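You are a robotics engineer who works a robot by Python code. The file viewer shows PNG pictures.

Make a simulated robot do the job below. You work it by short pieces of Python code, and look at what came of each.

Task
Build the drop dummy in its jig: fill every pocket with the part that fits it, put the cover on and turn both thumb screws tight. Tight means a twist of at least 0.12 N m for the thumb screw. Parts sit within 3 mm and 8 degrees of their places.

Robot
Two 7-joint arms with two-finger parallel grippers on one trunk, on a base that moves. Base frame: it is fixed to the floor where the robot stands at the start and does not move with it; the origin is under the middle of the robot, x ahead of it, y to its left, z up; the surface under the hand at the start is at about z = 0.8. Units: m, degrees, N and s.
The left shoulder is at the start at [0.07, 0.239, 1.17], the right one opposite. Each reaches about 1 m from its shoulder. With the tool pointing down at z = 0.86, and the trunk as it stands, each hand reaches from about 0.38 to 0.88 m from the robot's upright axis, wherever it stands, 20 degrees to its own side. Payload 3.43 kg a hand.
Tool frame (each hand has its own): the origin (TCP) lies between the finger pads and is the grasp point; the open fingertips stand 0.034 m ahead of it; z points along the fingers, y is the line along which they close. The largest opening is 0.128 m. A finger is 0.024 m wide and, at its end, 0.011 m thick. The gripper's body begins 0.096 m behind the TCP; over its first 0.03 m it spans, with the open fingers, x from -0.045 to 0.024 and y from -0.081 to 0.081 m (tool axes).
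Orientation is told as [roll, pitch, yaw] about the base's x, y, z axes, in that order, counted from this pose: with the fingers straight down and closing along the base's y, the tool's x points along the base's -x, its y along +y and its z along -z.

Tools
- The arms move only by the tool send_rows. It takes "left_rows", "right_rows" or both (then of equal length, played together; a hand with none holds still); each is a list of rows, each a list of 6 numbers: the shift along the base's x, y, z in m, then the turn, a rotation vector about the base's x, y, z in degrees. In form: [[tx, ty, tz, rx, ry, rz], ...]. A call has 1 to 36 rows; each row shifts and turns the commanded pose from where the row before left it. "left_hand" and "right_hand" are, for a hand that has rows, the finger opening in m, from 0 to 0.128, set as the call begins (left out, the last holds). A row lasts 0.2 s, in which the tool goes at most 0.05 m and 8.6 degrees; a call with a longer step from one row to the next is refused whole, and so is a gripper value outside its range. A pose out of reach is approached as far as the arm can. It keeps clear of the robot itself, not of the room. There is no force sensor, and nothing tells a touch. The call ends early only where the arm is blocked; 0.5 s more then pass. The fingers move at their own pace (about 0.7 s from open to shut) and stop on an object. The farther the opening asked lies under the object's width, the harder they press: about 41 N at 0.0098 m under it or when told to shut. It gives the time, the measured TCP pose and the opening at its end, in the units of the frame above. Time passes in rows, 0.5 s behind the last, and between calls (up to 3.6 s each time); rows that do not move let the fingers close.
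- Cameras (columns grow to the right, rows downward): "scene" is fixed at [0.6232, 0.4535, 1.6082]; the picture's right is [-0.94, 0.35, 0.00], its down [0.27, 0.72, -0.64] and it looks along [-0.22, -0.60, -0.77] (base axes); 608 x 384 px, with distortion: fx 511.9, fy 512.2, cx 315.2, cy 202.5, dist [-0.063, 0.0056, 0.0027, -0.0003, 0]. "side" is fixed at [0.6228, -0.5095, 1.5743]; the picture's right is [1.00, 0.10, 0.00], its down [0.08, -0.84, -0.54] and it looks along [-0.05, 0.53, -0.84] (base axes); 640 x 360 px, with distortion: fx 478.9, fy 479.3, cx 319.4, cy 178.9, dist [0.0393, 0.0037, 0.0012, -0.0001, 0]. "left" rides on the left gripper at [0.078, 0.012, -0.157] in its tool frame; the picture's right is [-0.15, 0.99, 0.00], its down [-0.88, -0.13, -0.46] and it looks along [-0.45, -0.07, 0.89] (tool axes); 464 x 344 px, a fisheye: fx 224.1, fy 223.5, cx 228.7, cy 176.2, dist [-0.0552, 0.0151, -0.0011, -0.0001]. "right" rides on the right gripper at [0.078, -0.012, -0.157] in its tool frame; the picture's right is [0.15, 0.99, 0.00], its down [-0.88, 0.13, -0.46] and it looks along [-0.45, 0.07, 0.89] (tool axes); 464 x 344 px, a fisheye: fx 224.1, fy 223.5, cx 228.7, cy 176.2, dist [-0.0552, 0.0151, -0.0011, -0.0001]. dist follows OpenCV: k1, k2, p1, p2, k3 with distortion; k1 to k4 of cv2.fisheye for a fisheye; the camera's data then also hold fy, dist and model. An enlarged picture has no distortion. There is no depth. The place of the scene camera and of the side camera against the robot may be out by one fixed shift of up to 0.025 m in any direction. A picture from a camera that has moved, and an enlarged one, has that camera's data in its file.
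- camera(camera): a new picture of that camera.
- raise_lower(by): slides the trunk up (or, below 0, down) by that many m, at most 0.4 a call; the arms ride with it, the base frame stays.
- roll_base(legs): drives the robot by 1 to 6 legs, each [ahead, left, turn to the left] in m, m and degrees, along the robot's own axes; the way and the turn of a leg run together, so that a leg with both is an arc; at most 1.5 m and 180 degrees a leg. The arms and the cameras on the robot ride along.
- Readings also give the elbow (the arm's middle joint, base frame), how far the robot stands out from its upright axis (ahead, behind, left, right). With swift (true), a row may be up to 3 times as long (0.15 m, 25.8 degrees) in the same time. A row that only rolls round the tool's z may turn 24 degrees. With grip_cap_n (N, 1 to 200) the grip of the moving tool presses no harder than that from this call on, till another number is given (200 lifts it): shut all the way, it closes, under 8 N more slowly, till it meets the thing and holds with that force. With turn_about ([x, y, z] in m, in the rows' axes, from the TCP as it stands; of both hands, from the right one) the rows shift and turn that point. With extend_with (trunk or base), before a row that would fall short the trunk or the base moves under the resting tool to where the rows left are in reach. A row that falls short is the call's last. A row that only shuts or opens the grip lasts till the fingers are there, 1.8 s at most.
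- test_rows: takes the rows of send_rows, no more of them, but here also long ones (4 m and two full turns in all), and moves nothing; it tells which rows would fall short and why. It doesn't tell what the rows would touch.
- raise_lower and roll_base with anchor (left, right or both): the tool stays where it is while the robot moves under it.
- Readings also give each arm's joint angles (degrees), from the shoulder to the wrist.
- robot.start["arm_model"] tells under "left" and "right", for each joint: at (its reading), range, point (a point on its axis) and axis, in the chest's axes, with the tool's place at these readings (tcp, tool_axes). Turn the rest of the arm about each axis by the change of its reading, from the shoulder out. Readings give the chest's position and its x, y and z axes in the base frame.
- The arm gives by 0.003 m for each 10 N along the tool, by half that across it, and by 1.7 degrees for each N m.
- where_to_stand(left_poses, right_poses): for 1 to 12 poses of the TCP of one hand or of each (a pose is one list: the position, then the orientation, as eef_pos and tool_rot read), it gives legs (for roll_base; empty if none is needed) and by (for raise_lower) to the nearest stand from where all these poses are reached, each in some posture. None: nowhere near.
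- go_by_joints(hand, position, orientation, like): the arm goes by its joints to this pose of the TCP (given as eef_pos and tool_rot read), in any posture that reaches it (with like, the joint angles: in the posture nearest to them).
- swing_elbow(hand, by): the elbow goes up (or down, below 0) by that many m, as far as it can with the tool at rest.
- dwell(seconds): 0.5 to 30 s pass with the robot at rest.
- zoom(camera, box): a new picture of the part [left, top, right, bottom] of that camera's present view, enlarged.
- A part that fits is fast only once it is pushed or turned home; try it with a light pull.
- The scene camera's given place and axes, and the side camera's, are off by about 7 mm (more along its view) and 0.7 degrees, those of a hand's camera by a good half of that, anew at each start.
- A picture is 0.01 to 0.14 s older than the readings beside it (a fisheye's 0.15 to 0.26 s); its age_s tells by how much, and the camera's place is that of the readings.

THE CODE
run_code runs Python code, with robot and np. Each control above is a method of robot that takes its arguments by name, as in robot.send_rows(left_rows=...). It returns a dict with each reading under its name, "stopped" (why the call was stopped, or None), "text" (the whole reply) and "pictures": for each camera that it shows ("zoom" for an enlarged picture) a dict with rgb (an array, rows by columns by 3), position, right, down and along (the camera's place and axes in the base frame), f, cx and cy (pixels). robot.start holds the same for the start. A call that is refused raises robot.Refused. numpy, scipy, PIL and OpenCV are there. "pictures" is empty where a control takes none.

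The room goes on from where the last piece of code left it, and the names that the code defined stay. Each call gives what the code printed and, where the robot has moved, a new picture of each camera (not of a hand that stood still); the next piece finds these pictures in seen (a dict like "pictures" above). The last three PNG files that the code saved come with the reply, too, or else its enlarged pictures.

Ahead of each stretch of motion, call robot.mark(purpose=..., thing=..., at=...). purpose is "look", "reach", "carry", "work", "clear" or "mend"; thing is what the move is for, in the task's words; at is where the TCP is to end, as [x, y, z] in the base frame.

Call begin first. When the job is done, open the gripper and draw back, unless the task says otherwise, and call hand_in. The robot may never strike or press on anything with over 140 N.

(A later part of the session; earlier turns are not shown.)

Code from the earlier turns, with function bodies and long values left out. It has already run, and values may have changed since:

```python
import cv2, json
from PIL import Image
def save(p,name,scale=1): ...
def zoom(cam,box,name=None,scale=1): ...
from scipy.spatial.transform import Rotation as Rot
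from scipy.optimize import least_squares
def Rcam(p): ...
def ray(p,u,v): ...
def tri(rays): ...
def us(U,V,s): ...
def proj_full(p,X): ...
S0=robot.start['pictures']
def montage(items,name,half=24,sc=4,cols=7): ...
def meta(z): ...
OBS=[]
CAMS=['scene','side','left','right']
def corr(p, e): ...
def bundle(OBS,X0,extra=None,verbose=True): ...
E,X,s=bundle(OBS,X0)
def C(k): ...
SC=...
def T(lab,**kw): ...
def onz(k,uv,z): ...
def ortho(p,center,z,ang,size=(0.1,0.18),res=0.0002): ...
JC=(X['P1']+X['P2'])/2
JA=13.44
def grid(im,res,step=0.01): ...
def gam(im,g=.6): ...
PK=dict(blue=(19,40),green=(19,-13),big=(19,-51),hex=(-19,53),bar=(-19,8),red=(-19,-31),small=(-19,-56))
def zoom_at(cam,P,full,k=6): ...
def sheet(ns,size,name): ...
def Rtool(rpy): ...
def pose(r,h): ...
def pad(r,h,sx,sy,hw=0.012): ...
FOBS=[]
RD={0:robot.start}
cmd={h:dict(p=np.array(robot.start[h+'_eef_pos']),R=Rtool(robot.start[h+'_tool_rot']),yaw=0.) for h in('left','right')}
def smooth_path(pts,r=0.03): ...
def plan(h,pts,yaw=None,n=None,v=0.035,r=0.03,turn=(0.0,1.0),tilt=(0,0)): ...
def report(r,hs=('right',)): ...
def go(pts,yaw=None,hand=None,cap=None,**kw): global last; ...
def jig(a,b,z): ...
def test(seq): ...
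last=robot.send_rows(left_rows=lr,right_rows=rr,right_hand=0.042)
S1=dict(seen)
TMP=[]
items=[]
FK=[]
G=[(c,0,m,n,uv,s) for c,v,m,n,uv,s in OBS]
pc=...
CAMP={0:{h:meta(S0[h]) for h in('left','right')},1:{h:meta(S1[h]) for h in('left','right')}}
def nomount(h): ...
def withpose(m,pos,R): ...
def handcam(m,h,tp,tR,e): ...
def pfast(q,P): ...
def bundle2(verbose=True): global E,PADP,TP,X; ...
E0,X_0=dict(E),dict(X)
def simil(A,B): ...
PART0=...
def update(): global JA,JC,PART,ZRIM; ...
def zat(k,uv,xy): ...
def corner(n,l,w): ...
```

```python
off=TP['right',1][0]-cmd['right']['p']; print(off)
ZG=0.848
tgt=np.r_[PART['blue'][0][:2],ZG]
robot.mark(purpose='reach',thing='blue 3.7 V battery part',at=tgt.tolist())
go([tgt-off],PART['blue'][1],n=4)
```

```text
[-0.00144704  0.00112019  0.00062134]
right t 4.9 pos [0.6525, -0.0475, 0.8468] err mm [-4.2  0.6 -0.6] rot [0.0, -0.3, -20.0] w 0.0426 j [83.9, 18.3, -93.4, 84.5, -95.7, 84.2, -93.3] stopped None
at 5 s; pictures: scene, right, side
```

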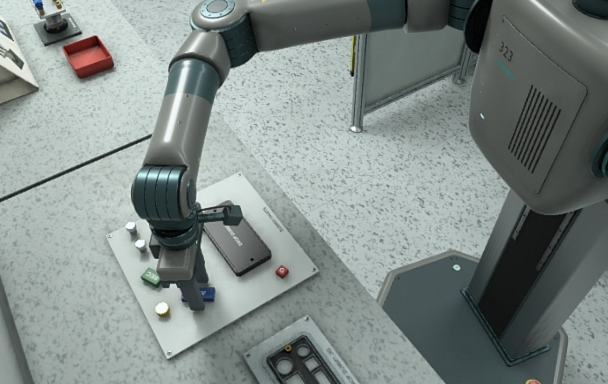

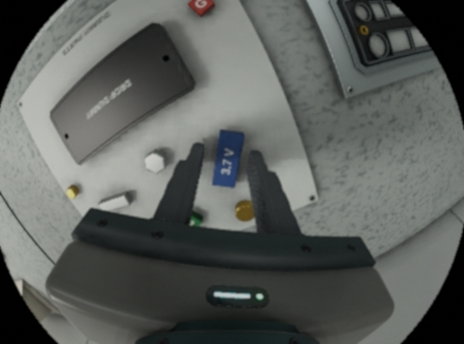

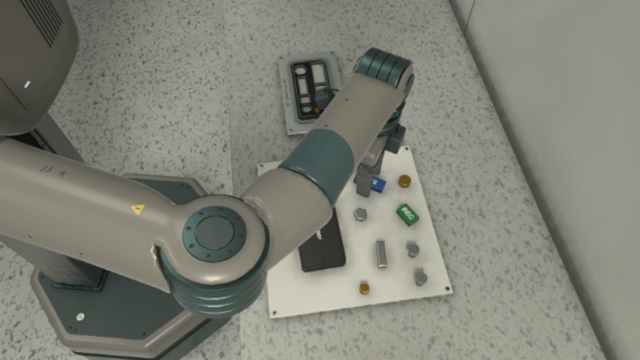

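```python
def ring(res,r0,r1,n):
    yy,xx=np.mgrid[-n:n+1,-n:n+1];r=np.hypot(xx,yy)*res
    return (np.clip((r1-r)/res+.5,0,1)*np.clip((r-r0)/res+.5 if r0>0 else 1,0,1)).astype(np.float32)
def detect(q,P,kind,search=0.005):
    res=0.0001;half=search+0.0056
    im=ortho(q,P,P[2],0,(2*half,2*half),res).astype(np.float32);n=54
    if kind=='P':
        g=(im[...,0]+im[...,1])/2-im[...,2]*0.7; t=ring(res,0.0029,0.0045,n);mask=ring(res,0,0.0053,n)
    elif kind=='H':
        g=im.mean(2); t=1-ring(res,0,0.0031,n);mask=ring(res,0,0.0045,n)
    else:
        g=im.mean(2); g=np.minimum(g,np.percentile(g,40)); t=1-ring(res,0,0.00165,n);mask=ring(res,0,0.0027,n)
    t=(t-(t*mask).sum()/mask.sum())*mask;t/=np.sqrt((t*t).sum())
    num=cv2.matchTemplate(g,t,cv2.TM_CCORR);m1=cv2.matchTemplate(g,mask,cv2.TM_CCORR);m2=cv2.matchTemplate(g*g,mask,cv2.TM_CCORR)
    sc=num/np.sqrt(np.maximum(m2-m1*m1/mask.sum(),0)+mask.sum()*4)
    i,j=np.unravel_index(np.argmax(sc),sc.shape);H=im.shape[0];di=dj=0
    if 0<i<sc.shape[0]-1 and 0<j<sc.shape[1]-1:
        di=.5*(sc[i-1,j]-sc[i+1,j])/(sc[i-1,j]-2*sc[i,j]+sc[i+1,j]);dj=.5*(sc[i,j-1]-sc[i,j+1])/(sc[i,j-1]-2*sc[i,j]+sc[i,j+1])
    Q=np.array(P)+np.array([(H/2-(i+di+n))*res,(H/2-(j+dj+n))*res,0])
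    return Q,sc[i,j],im.astype(np.uint8),(j+dj+n,i+di+n)
def zoomq(cam,q,P,k=6):
    uv=proj_full(q,P);w,h={'scene':(608,384),'side':(640,360)}.get(cam,(464,344));bw,bh=w/2/k,h/2/k
    if cam in('left','right'): bw=bh=w/2/k
    uv=np.clip(uv,[bw,bh],[w-bw,h-bh])
    return robot.zoom(camera=cam,box=[uv[0]-bw,uv[1]-bh,uv[0]+bw,uv[1]+bh])['pictures']['zoom']
LMS=['J1','J2','J3','J4','P1','P2','T1','T2','T3','T4','H1','H2']
LOG=[]
def locate(use=None,keep=False,name='m.png',show=True):
    global TRUE,off,VIEW
    full=robot.camera(camera='right')['pictures']['right']
    p0=cmd['right']['p']+off;R0_=cmd['right']['R']
    q=handcam(full,'right',p0,R0_,E['right']);obs=[];tiles=[]
    for n in (use or LMS):
        uv=proj_full(q,X[n]);x=Rcam(q).T@(X[n]-q['position'])
        if not(8<uv[0]<456 and 6<uv[1]<338) or x[2]/np.linalg.norm(x)<0.42: continue
        if uv[1]>215+0.06*uv[0] and 60<uv[0]<390: continue
        z=zoomq('right',q,X[n]);qz=handcam(z,'right',p0,R0_,E['right'])
        Q,sc,im,c=detect(qz,X[n],n[0]);ok=sc>0.8
        t=gam(im,.7).copy();cv2.drawMarker(t,(int(round(c[0])),int(round(c[1]))),(255,0,0) if ok else (0,0,255),0,12);cv2.putText(t,f'{n} {sc:.2f}',(3,14),0,.5,(255,255,0));tiles.append(t)
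        if ok: obs.append((n,meta(z),pfast(qz,Q)))
    def f(e):
        R=Rot.from_rotvec(e[3:]).as_matrix()@R0_;r=[]
        for n,m,uv in obs: r+=list((pfast(handcam(m,'right',p0+e[:3],R,E['right']),X[n])-uv)/0.6)
        return np.r_[r,e[:3]/0.002,e[3:]/np.radians(.4)]
    s=least_squares(f,np.zeros(6),x_scale=1e-3,loss='soft_l1',f_scale=2);e=s.x
    J=s.jac;sd=np.sqrt(np.diag(np.linalg.inv(J.T@J)))
    TRUE=(p0+e[:3],Rot.from_rotvec(e[3:]).as_matrix()@R0_);off=TRUE[0]-cmd['right']['p']
    print('true',TRUE[0].round(4),'off',(off*1e3).round(2),'rot err',np.degrees(e[3:]).round(2),'sd',(sd[:3]*1e3).round(2),{o[0]:round(float(np.hypot(*s.fun[2*i:2*i+2])*.6),1) for i,o in enumerate(obs)})
    if show and tiles: Image.fromarray(np.hstack(tiles)).save(name)
    VIEW=dict(full=meta(full),obs=obs,rd=last);LOG.append((cmd['right']['p'].copy(),cmd['right']['yaw'],off.copy(),np.degrees(e[3:]),VIEW))
    return TRUE
def hview(P,k=4):
    q=handcam(VIEW['full'],'right',*TRUE,E['right']);z=zoomq('right',q,P,k);return handcam(z,'right',*TRUE,E['right'])
def fview(cam,P,k=6):
    z=zoomq(cam,corr(S0[cam],E[cam]),P,k);return corr(z,E[cam])
def draw(q,polys,sc=2,g=.7):
    im=cv2.resize(gam(np.ascontiguousarray(q['rgb']),g),None,fx=sc,fy=sc,interpolation=cv2.INTER_CUBIC)
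    for P,col in polys:
        uv=np.array([(pfast(q,p)+.5)*sc-.5 for p in P]);cv2.polylines(im,[np.round(uv*16).astype(np.int32)],True,col,1,cv2.LINE_AA,4)
    return im
def shape(n):
    rect=lambda l,w:np.array([[l,w],[-l,w],[-l,-w],[l,-w]])/2e3
    circ=lambda d,k=32,a0=0:np.array([[np.cos(t),np.sin(t)] for t in a0+np.arange(k)*2*np.pi/k])*d/2e3
    return dict(blue=rect(56,23),green=rect(36,23),bar=rect(46,14),red=rect(17,17),big=circ(23),small=circ(16),hex=circ(21/.866,6),sA=circ(18),sB=circ(18))[n]
def outline(n,p,yaw):
    t=np.radians(yaw);S=shape(n)@np.array([[np.cos(t),np.sin(t)],[-np.sin(t),np.cos(t)]]);return np.c_[S+p[:2],np.full(len(S),p[2])]
def pads(w):
    p,R=TRUE;return [([p+R@np.array([sx*PADP[0],sy*(w/2+PADP[1]),zz]) for sx,zz in((1,PADP[2]),(-1,PADP[2]),(-1,.028),(1,.028))],(0,255,0)) for sy in(1,-1)]
locate()
P=PART['blue'][0]
Image.fromarray(draw(hview(P),[(outline('blue',*PART['blue']),(255,0,0))]+pads(0.0426))).save('a.png')
Image.fromarray(np.vstack([draw(fview(c,P),[(outline('blue',*PART['blue']),(255,0,0))]+pads(0.0426),1.5)[:,:900] for c in('scene','side')])).save('b.png')
```

```text
true [ 0.6526 -0.0478  0.8487] off [-4.15  0.24  1.33] rot err [-0.13 -0.23  0.33] sd [0.15 0.12 0.13] {'J4': 0.7, 'T1': 0.5, 'T3': 0.1, 'H1': 0.6, 'H2': 1.3}
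at 5 s; pictures: m.png, a.png, b.png
```

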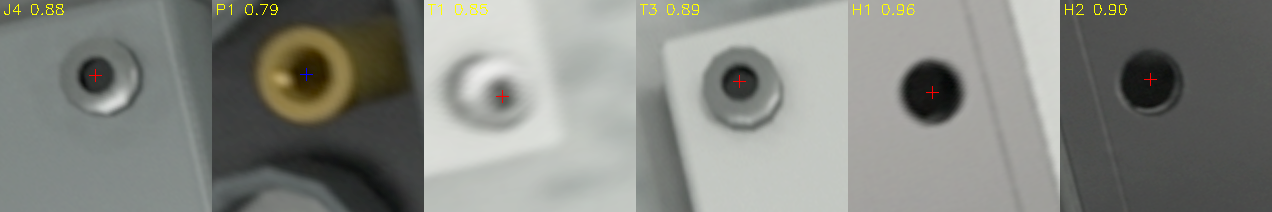

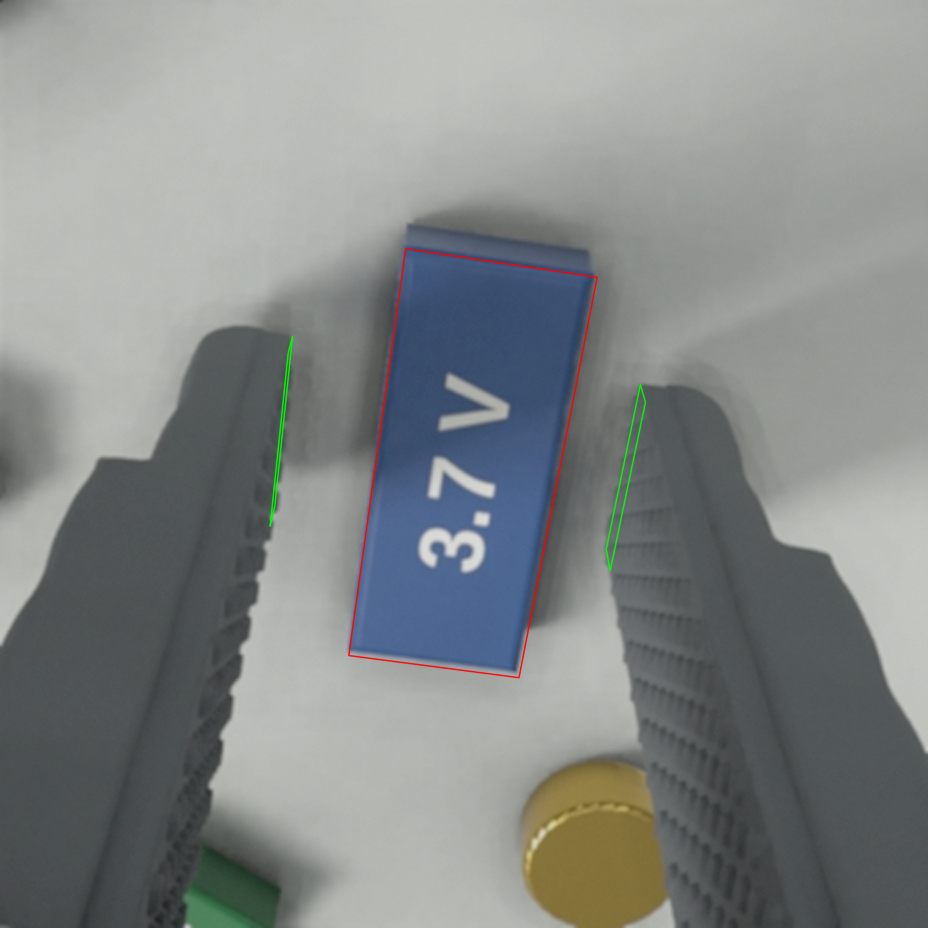

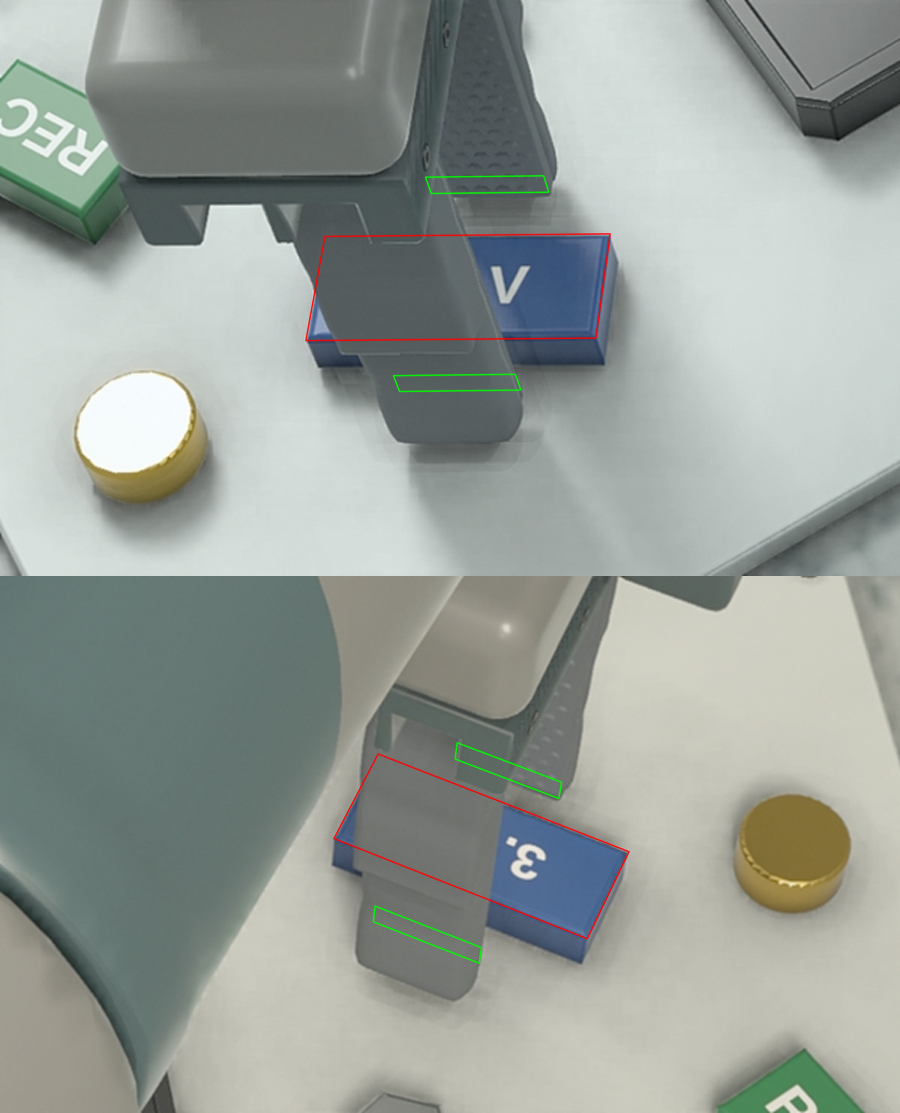

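```python
def hold(n=1,hand=None,cap=None):
    global last
    a={}
    if hand is not None:a['right_hand']=hand
    if cap is not None:a['grip_cap_n']=cap
    last=robot.send_rows(right_rows=[[0.]*6]*n,**a);report(last);return last
hold(1,hand=0.0,cap=25)
locate()
def inhand(n,ztop,size=0.07,res=0.0001,name='a.png',k=4):
    # ortho in tool-aligned axes at the part's top; picture up = tool -x (away from camera), left = tool +y
    p,R=TRUE;yaw=np.degrees(np.arctan2(-R[1,0],-R[0,0]));c=p+R[:,2]*((ztop-p[2])/R[2,2])
    im=grid(gam(ortho(hview(c,k),c,ztop,yaw,(size,size),res),.7),res,0.005);H=im.shape[0]
    S=shape(n);uv=np.c_[H/2-S[:,1]/res,H/2-S[:,0]/res];cv2.polylines(im,[np.round(uv*16).astype(np.int32)],True,(255,0,0),1,cv2.LINE_AA,4)
    Image.fromarray(im).save(name);return im
inhand('blue',0.8192);
```

```text
right t 6.6 pos [0.6526, -0.0476, 0.8465] err mm [-4.1  0.5 -0.9] rot [0.0, -0.3, -20.5] w 0.0218 j [83.9, 18.4, -93.3, 84.4, -95.6, 84.1, -93.1] stopped None
true [ 0.6528 -0.0488  0.8474] off [-3.96 -0.76  0.06] rot err [ 0.15 -0.3  -0.06] sd [0.15 0.12 0.13] {'J4': 1.1, 'T1': 0.5, 'T3': 0.2, 'H1': 0.5, 'H2': 1.4}
at 7 s; pictures: scene, right, side, m.png, a.png
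```

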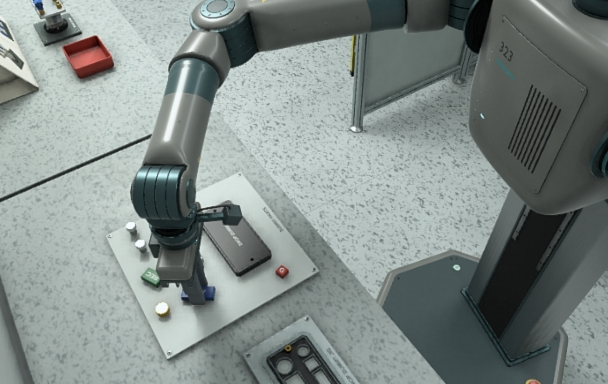

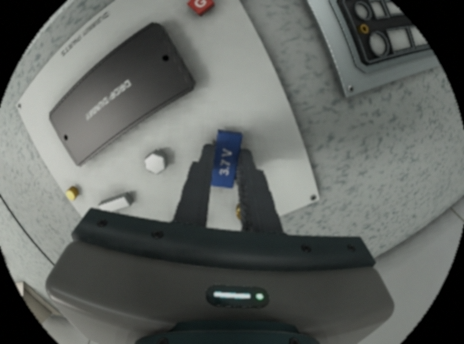

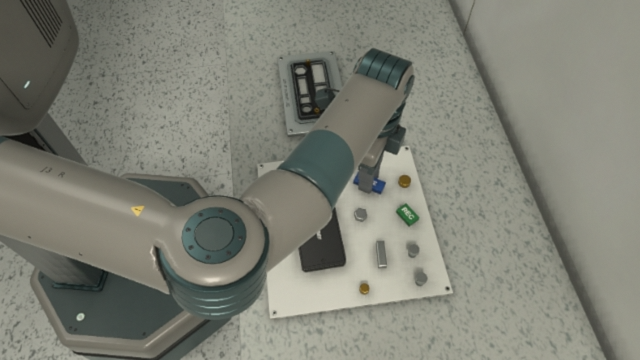

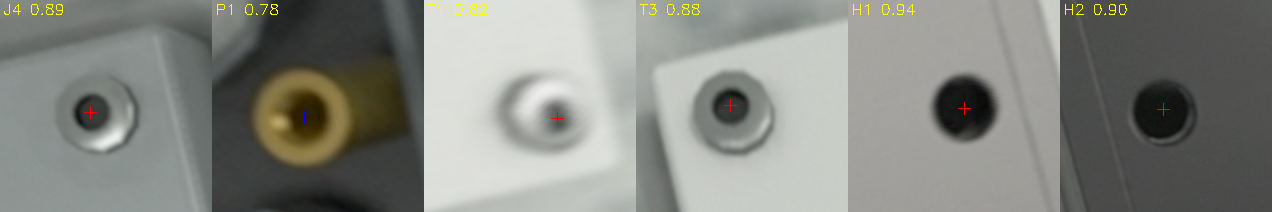

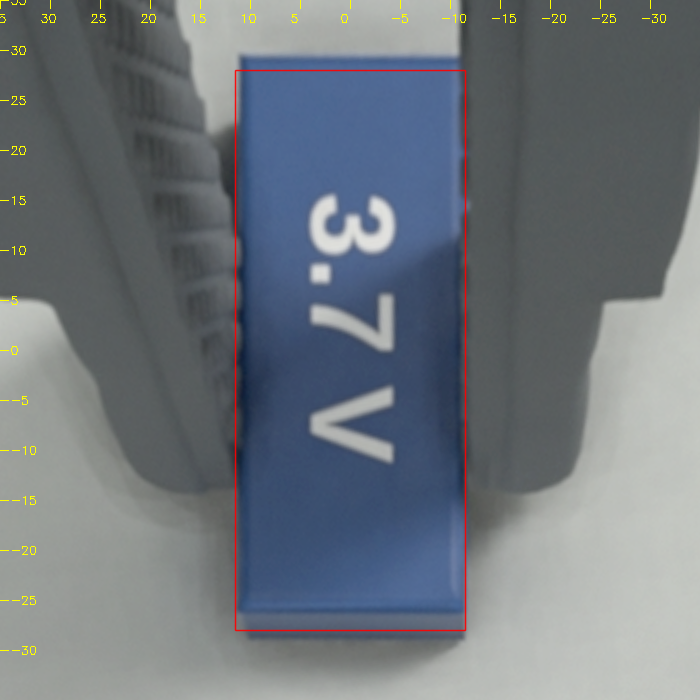

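```python
def target(n,ih,yaw,z):
    t=np.radians(yaw);P=jig(*PK[n],z);P[:2]-=1e-3*(ih[0]*np.array([np.cos(t),np.sin(t)])+ih[1]*np.array([-np.sin(t),np.cos(t)]));return P
IH=(1.65,-0.25);DZ=0.0397;YAW=JA-90
tg=target('blue',IH,YAW,ZRIM+DZ+0.009)
robot.mark(purpose='carry',thing='blue 3.7 V battery part',at=target('blue',IH,YAW,ZRIM+DZ-0.005).tolist())
c=cmd['right']['p'];h=tg-off
go([[c[0],c[1],0.90],[h[0],h[1],0.90],h],YAW,r=0.03,turn=(.08,.88))
locate(['J1','J2','J3','J4','P1','P2','T2','T3'])
def pocket(n,yaw=None,z=None): return outline(n,jig(*PK[n],ZRIM if z is None else z),JA-90 if n!='hex' else JA)
def held(n,ih,dz):
    p,R=TRUE;S=shape(n)+np.array(ih)*1e-3;return np.array([p+R@np.array([-a,b,dz]) for a,b in S])
def where(n,ih,dz):
    c=held(n,ih,dz).mean(0);d=c-jig(*PK[n],ZRIM);t=np.radians(JA);R=TRUE[1]
    print('part bottom vs pocket: a %.2f b %.2f z %.2f mm; xy'%((d[0]*np.cos(t)+d[1]*np.sin(t))*1e3,(-d[0]*np.sin(t)+d[1]*np.cos(t))*1e3,d[2]*1e3),(d[:2]*1e3).round(2),'yaw',np.degrees(np.arctan2(-R[1,0],-R[0,0])).round(2));return d
def check(n,ih,dz):
    d=where(n,ih,dz);P=jig(*PK[n],ZRIM+.004)
    pl=[(pocket(n),(255,0,0)),(held(n,ih,dz-0.0116),(0,255,0))]
    Image.fromarray(draw(hview(P),pl)).save('a.png')
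    Image.fromarray(np.vstack([draw(fview(c,P),pl,1.5)[:,:900] for c in('scene','side')])).save('b.png');return d
d=check('blue',IH,DZ)
```

```text
right t 9.8 pos [0.5379, 0.2208, 0.865] err mm [-0.5  0.6 -1.6] rot [-0.3, -0.2, -76.7] w 0.0002 j [84.0, -12.6, -92.5, 73.2, -95.3, 87.2, -17.3] stopped None
true [0.5376 0.2198 0.8658] off [-0.83 -0.42 -0.75] rot err [ 0.06  0.14 -0.08] sd [0.23 0.35 0.53] {'J2': 0.3, 'J3': 0.3, 'P2': 0.5}
part bottom vs pocket: a 3.04 b -0.33 z 8.18 mm; xy [3.04 0.38] yaw -76.73
at 10 s; pictures: scene, right, side, m.png, a.png, b.png
```

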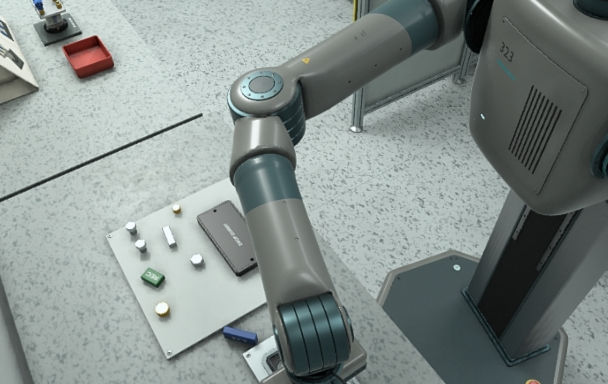

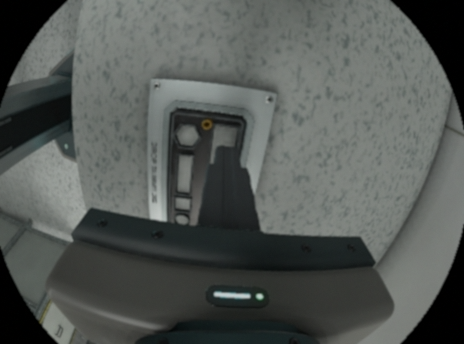

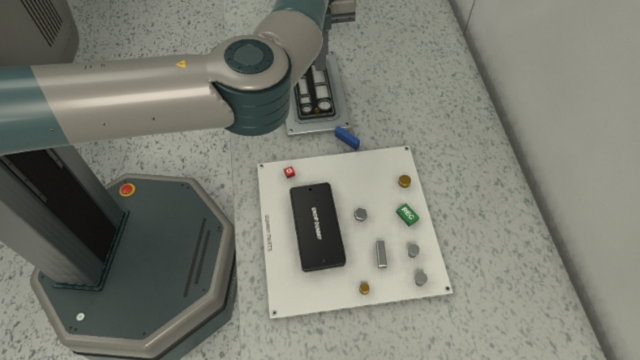

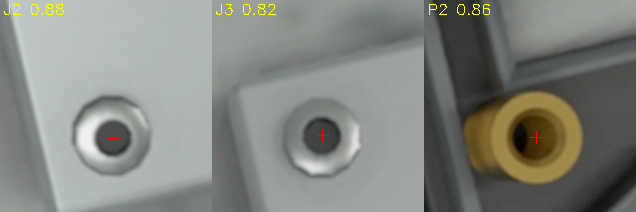

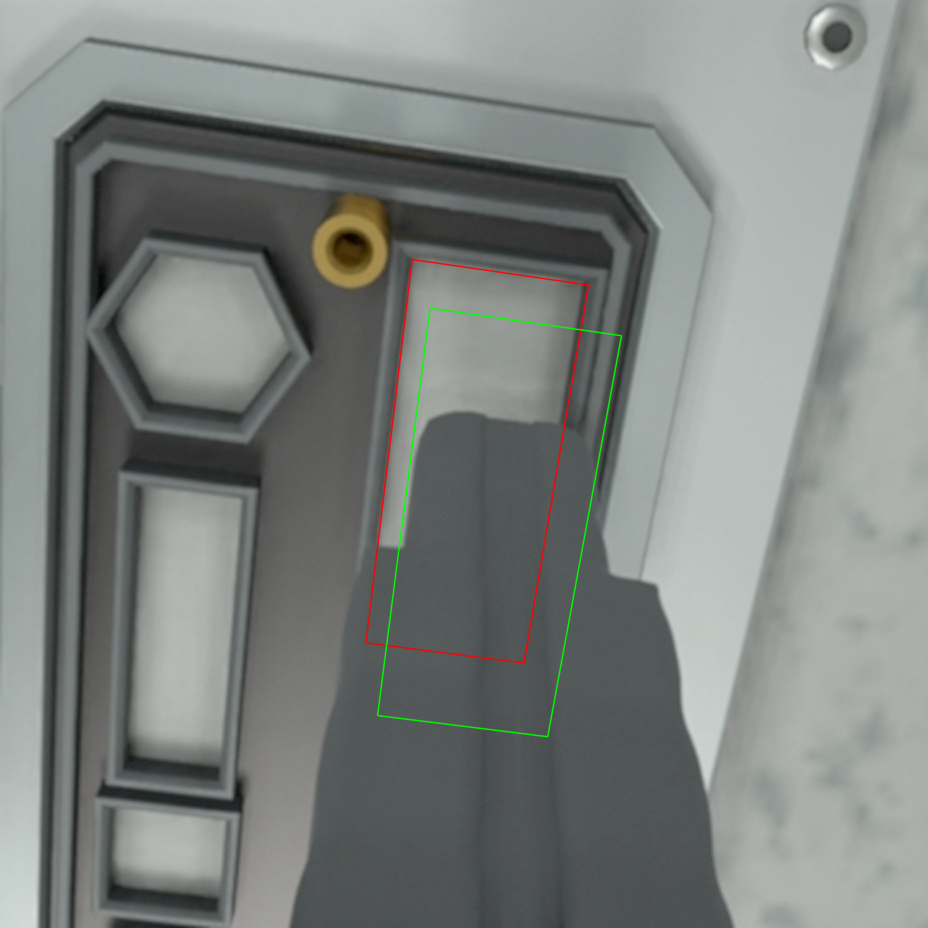

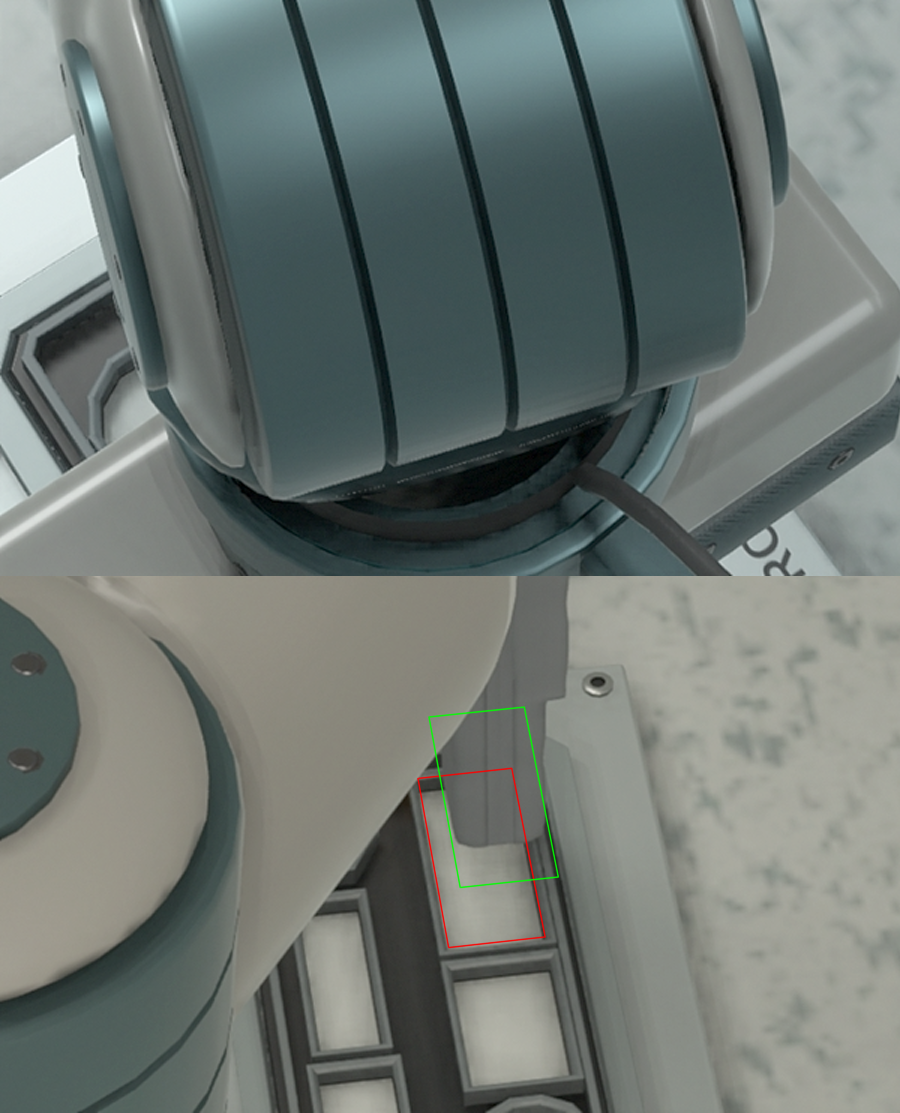

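```python
zoom('side',[300,105,400,165],'s_b2',1.5);zoom('scene',[190,305,290,365],'c_b2',1.5);SC['s_b2']=SC['c_b2']=1.5
lf=robot.camera(camera='left')['pictures']['left']
q=handcam(lf,'left',*TP['left',1][:2],E['left']);z=zoomq('left',q,np.array([.6,.065,.81]),6);save(z,'l.png',2)
print(last['text'])
```

```text
t: 9.8
left_eef_pos: [0.4385, 0.5196, 1.0812]
left_tool_rot: [0.1, 0.1, 0.0]
left_width: 0.1282
left_joint angles: [99.9, 82.2, -75.7, 113.1, -78.9, 111.5, -146.9]
left_elbow: [0.1577, 0.6591, 1.1897]
right_eef_pos: [0.5379, 0.2208, 0.865]
right_tool_rot: [-0.3, -0.2, -76.7]
right_width: 0.0002
right_joint angles: [84.0, -12.6, -92.5, 73.2, -95.3, 87.2, -17.3]
right_elbow: [0.4787, -0.1147, 1.1243]
right joints allow a turn about the tool's z of: [190.0, -150.0]
trunk travel left (down, up): [-0.65, 0.29]
robot x, y, heading: [0.0039, 0.0005, 0.1]
stands out: [0.607, 0.299, 0.736, 0.308]
chest position: [0.0038, 0.0039, 1.1688]
chest axes: [[1.0, 0.0, -0.0035], [0.0, 1.0, -0.0029], [0.0035, 0.0029, 1.0]]
at 10 s; pictures: s_b2.png, c_b2.png, l.png
```

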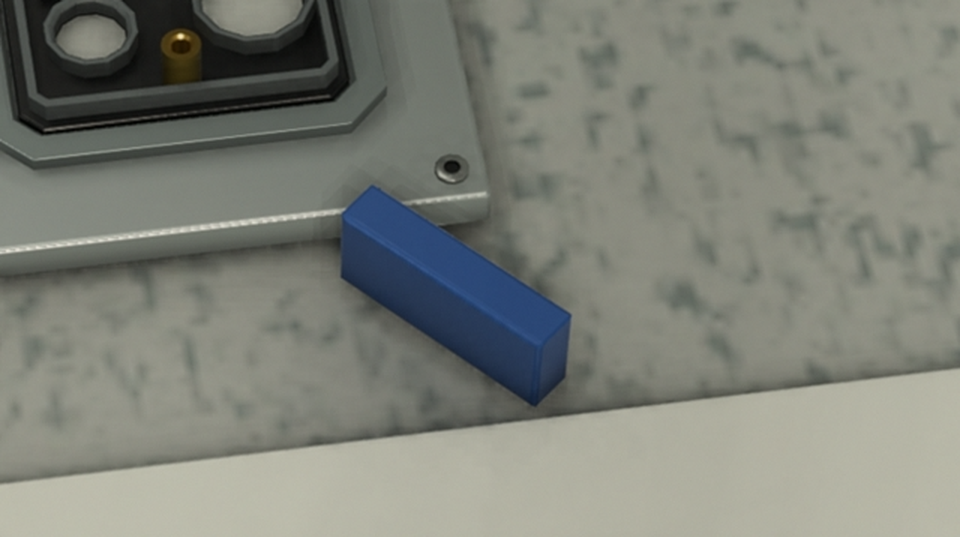

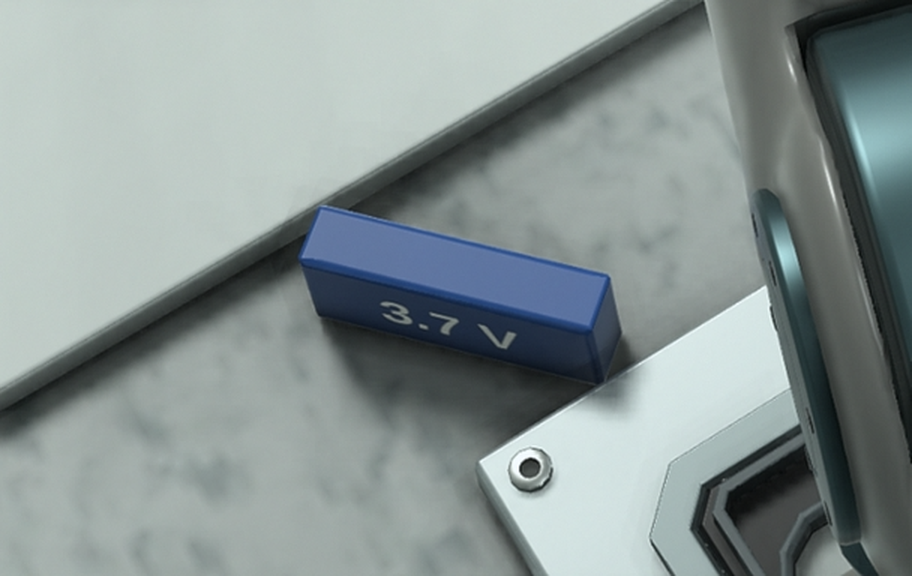

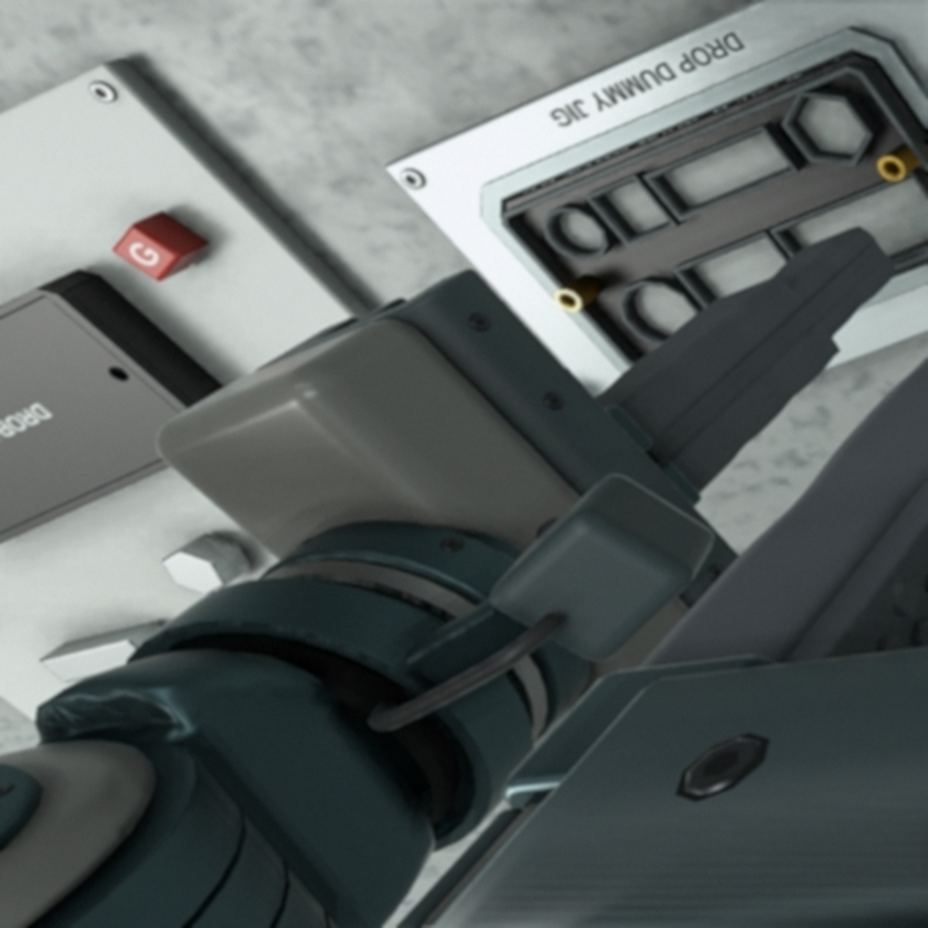

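```python
cs=[T('a',s_b2=(571,316),c_b2=(300,260)),T('b',s_b2=(374,185),c_b2=(591,331)),T('c',s_b2=(343,214),c_b2=(611,276)),T('d',s_b2=(539,346),c_b2=(321,206))]
BC=np.mean(cs,0);dl=(cs[0]-cs[1]+cs[3]-cs[2])/2;BA=np.degrees(np.arctan2(dl[1],dl[0]));print(BC,BA,np.linalg.norm(dl),np.linalg.norm(cs[0]-cs[3]))
print('table',zat('s_b2',(342,277),cs[2]),zat('s_b2',(535,406),cs[3]),zat('c_b2',(319,315),cs[0]),zat('c_b2',(601,384),cs[1]))
print('plate',T('corner',s_b2=(487,193),c_b2=(479,462)))
def tojig(p):
    d=np.array(p[:2])-JC[:2];t=np.radians(JA);return np.round([(d[0]*np.cos(t)+d[1]*np.sin(t))*1e3,(-d[0]*np.sin(t)+d[1]*np.cos(t))*1e3],1)
print([tojig(c) for c in cs],tojig(X['J4']),tojig(X['T3']))
Image.fromarray(np.vstack([grid(gam(ortho(C(k),BC,0.8095,JA,(0.1,0.14),0.0002)),0.0002) for k in('s_b2','c_b2')])).save('a.png')
```

```text
a [632.7  41.  821.6] [0.05 0.05]
b [587.5  73.  821.8] [0.18 0.18]
c [581.2  64.2 822. ] [0.25 0.25]
d [626.4  32.2 821.8] [0.1 0.1]
[0.60694889 0.05259128 0.82180739] -35.29717463914689 0.05535959124929803 0.010847251433633447
table (np.float64(0.7991), np.float64(0.41)) (np.float64(0.7997), np.float64(0.25)) (np.float64(0.7986), np.float64(0.21)) (np.float64(0.7997), np.float64(0.17))
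corner [612.5  83.4 808.5] [0.07 0.07]
plate [0.61254307 0.08341171 0.80852238]
[array([  73.6, -154.6]), array([  37. , -113.1]), array([  28.9, -120.2]), array([  65.5, -161.8])] [  56.9 -101.8] [ 161.8 -177.7]
at 10 s; pictures: a.png
```

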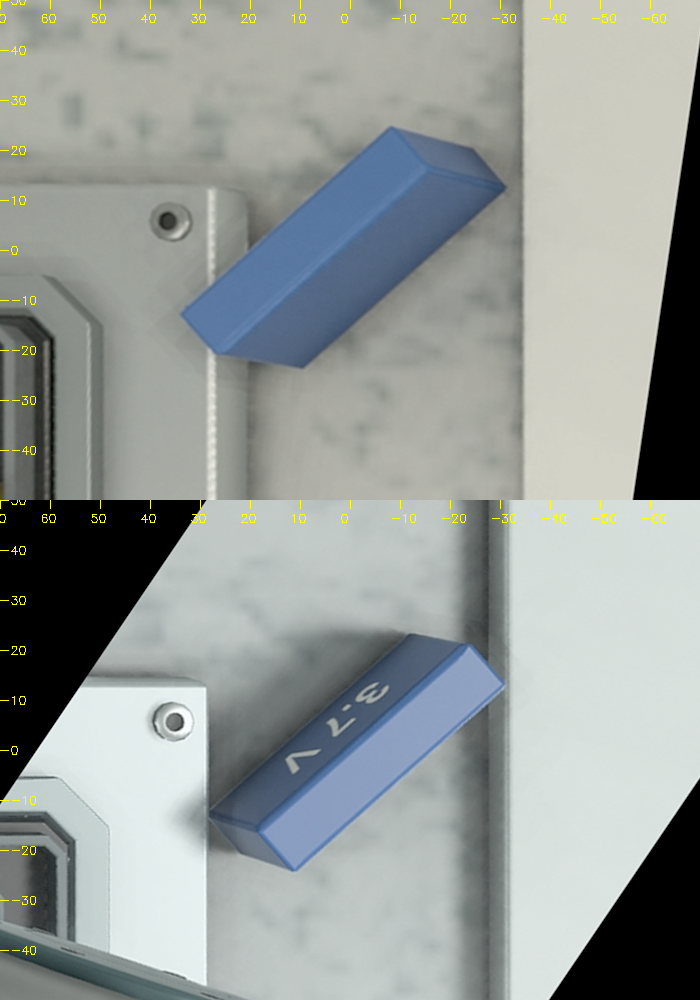

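```python
nB=np.array([np.cos(np.radians(BA+90)),np.sin(np.radians(BA+90)),0])
g=np.r_[BC[:2],0.8125+0.0342]+0.004*nB
robot.mark(purpose='mend',thing='fallen blue 3.7 V battery part',at=g.tolist())
off=np.array([-0.002,-0.0003,0.]);c=cmd['right']['p'];h=g-off
go([[c[0],c[1],0.892],[h[0],h[1],0.892],h],BA-90,hand=0.072,r=0.025,turn=(.05,.8))
locate();print('miss',((TRUE[0]-g)*1e3).round(2))
Image.fromarray(draw(hview(BC,3),[(cs,(255,0,0))]+pads(0.072))).save('a.png')
Image.fromarray(np.vstack([draw(fview(c,BC),[(cs,(255,0,0))]+pads(0.072),1.5)[:,:900] for c in('scene','side')])).save('b.png')
```

```text
right t 12.7 pos [0.6106, 0.0551, 0.8457] err mm [-0.7 -1.1 -1. ] rot [0.0, -0.4, -125.3] w 0.0715 j [82.4, 7.5, -92.1, 83.2, -97.2, 86.3, 21.2] stopped None
true [0.6107 0.0557 0.846 ] off [-0.52 -0.46 -0.74] rot err [-0.33  0.11  0.16] sd [0.12 0.11 0.16] {'J1': 0.3, 'J2': 0.2, 'J4': 1.0, 'P1': 0.5, 'T3': 0.4}
miss [ 1.48 -0.16 -0.74]
at 13 s; pictures: scene, right, side, m.png, a.png, b.png
```

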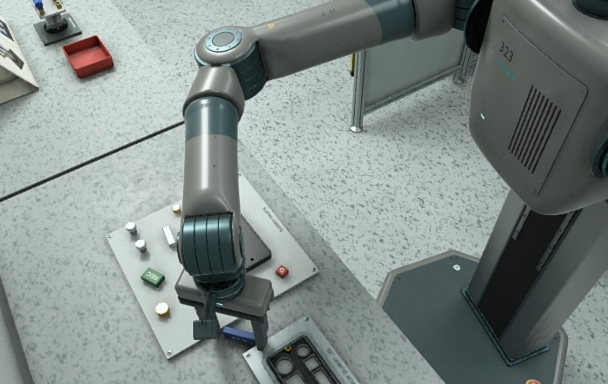

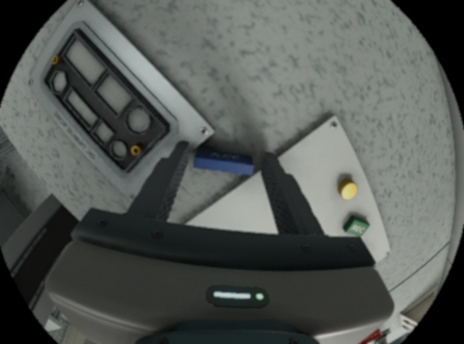

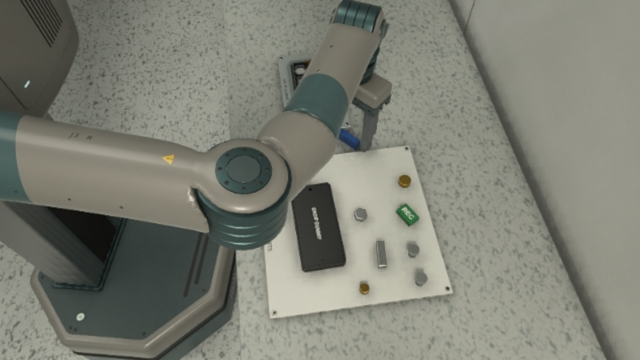

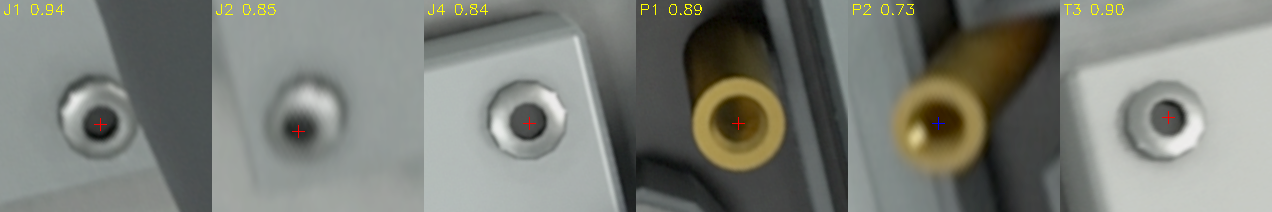

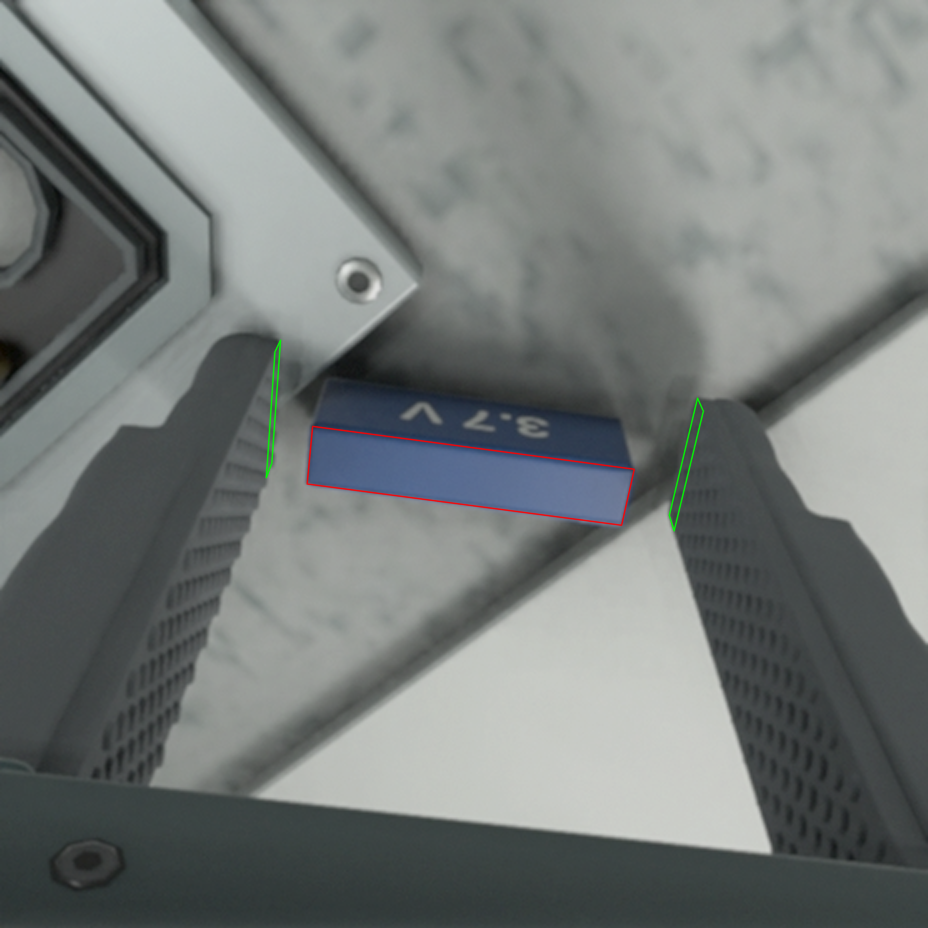

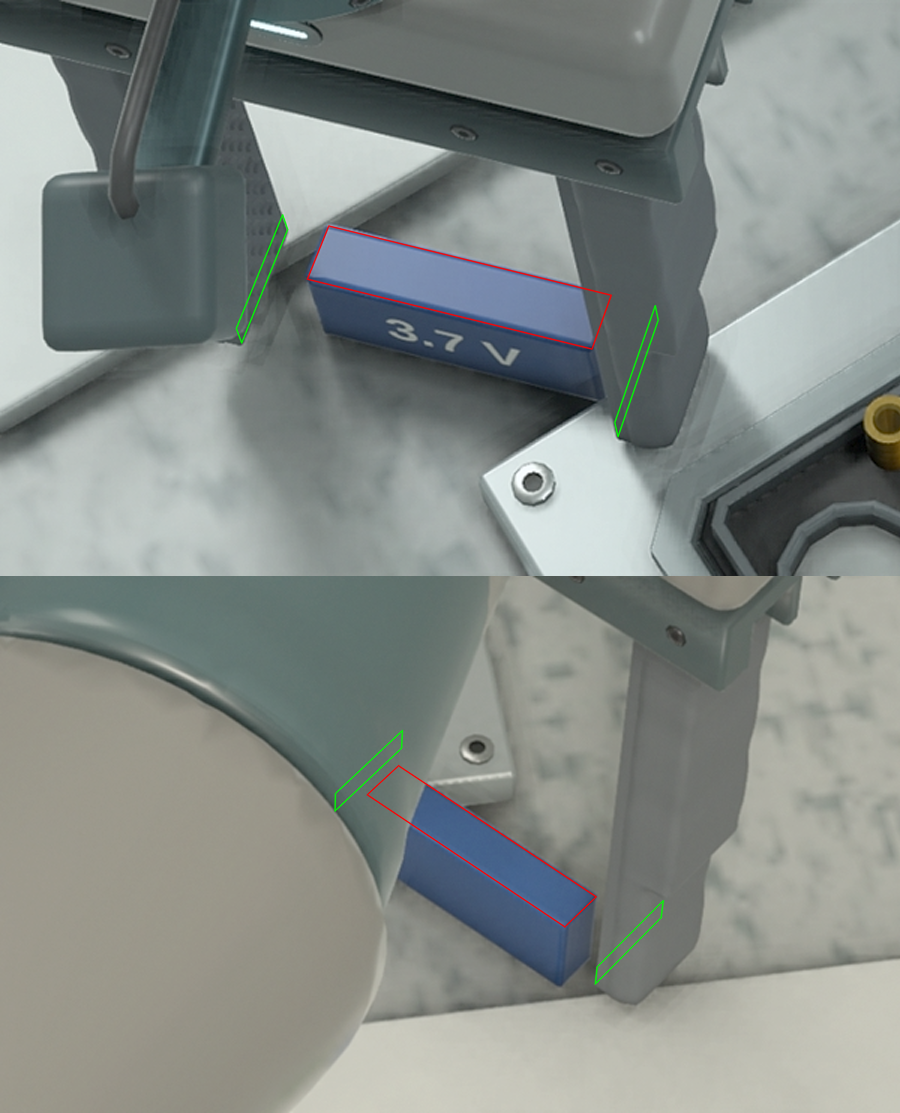

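```python
def snap(P=None,k=6):
    # hand-camera view of the fingertip region, fixed box in the picture
    return robot.zoom(camera='right',box=[180,115,280,215])['pictures']['zoom']['rgb']
hold(1,hand=0.0,cap=25);a0=snap()
c=cmd['right']['p']
go([c+[0,0,0.006]],n=2);a1=snap()
last=robot.dwell(seconds=1.0);report(last);a2=snap()
Image.fromarray(gam(np.hstack([a0,a1,a2]))).save('a.png')
def shift(a,b,box):
    x0,y0,x1,y1=box;A=a[y0:y1,x0:x1].astype(np.float32).mean(2);r=cv2.matchTemplate(b.astype(np.float32).mean(2),A,cv2.TM_CCOEFF_NORMED);i,j=np.unravel_index(r.argmax(),r.shape);return j-x0,i-y0,round(float(r.max()),2)
```

```text
right t 13.8 pos [0.6104, 0.0548, 0.8453] err mm [-0.9 -1.4 -1.4] rot [-0.1, -0.2, -125.2] w 0.0548 j [82.3, 7.7, -92.0, 83.4, -97.2, 86.1, 21.2] stopped None
right t 14.6 pos [0.6107, 0.0563, 0.8511] err mm [-0.6  0.1 -1.6] rot [-0.1, -0.3, -125.2] w 0.0548 j [82.8, 7.7, -91.7, 83.5, -96.8, 86.5, 21.3] stopped None
right t 15.6 pos [0.6111, 0.0564, 0.8515] err mm [-0.2  0.2 -1.2] rot [-0.1, -0.2, -125.0] w 0.0548 j [82.9, 7.7, -91.7, 83.5, -96.8, 86.5, 21.2] stopped None
at 16 s; pictures: scene, right, side, a.png
```

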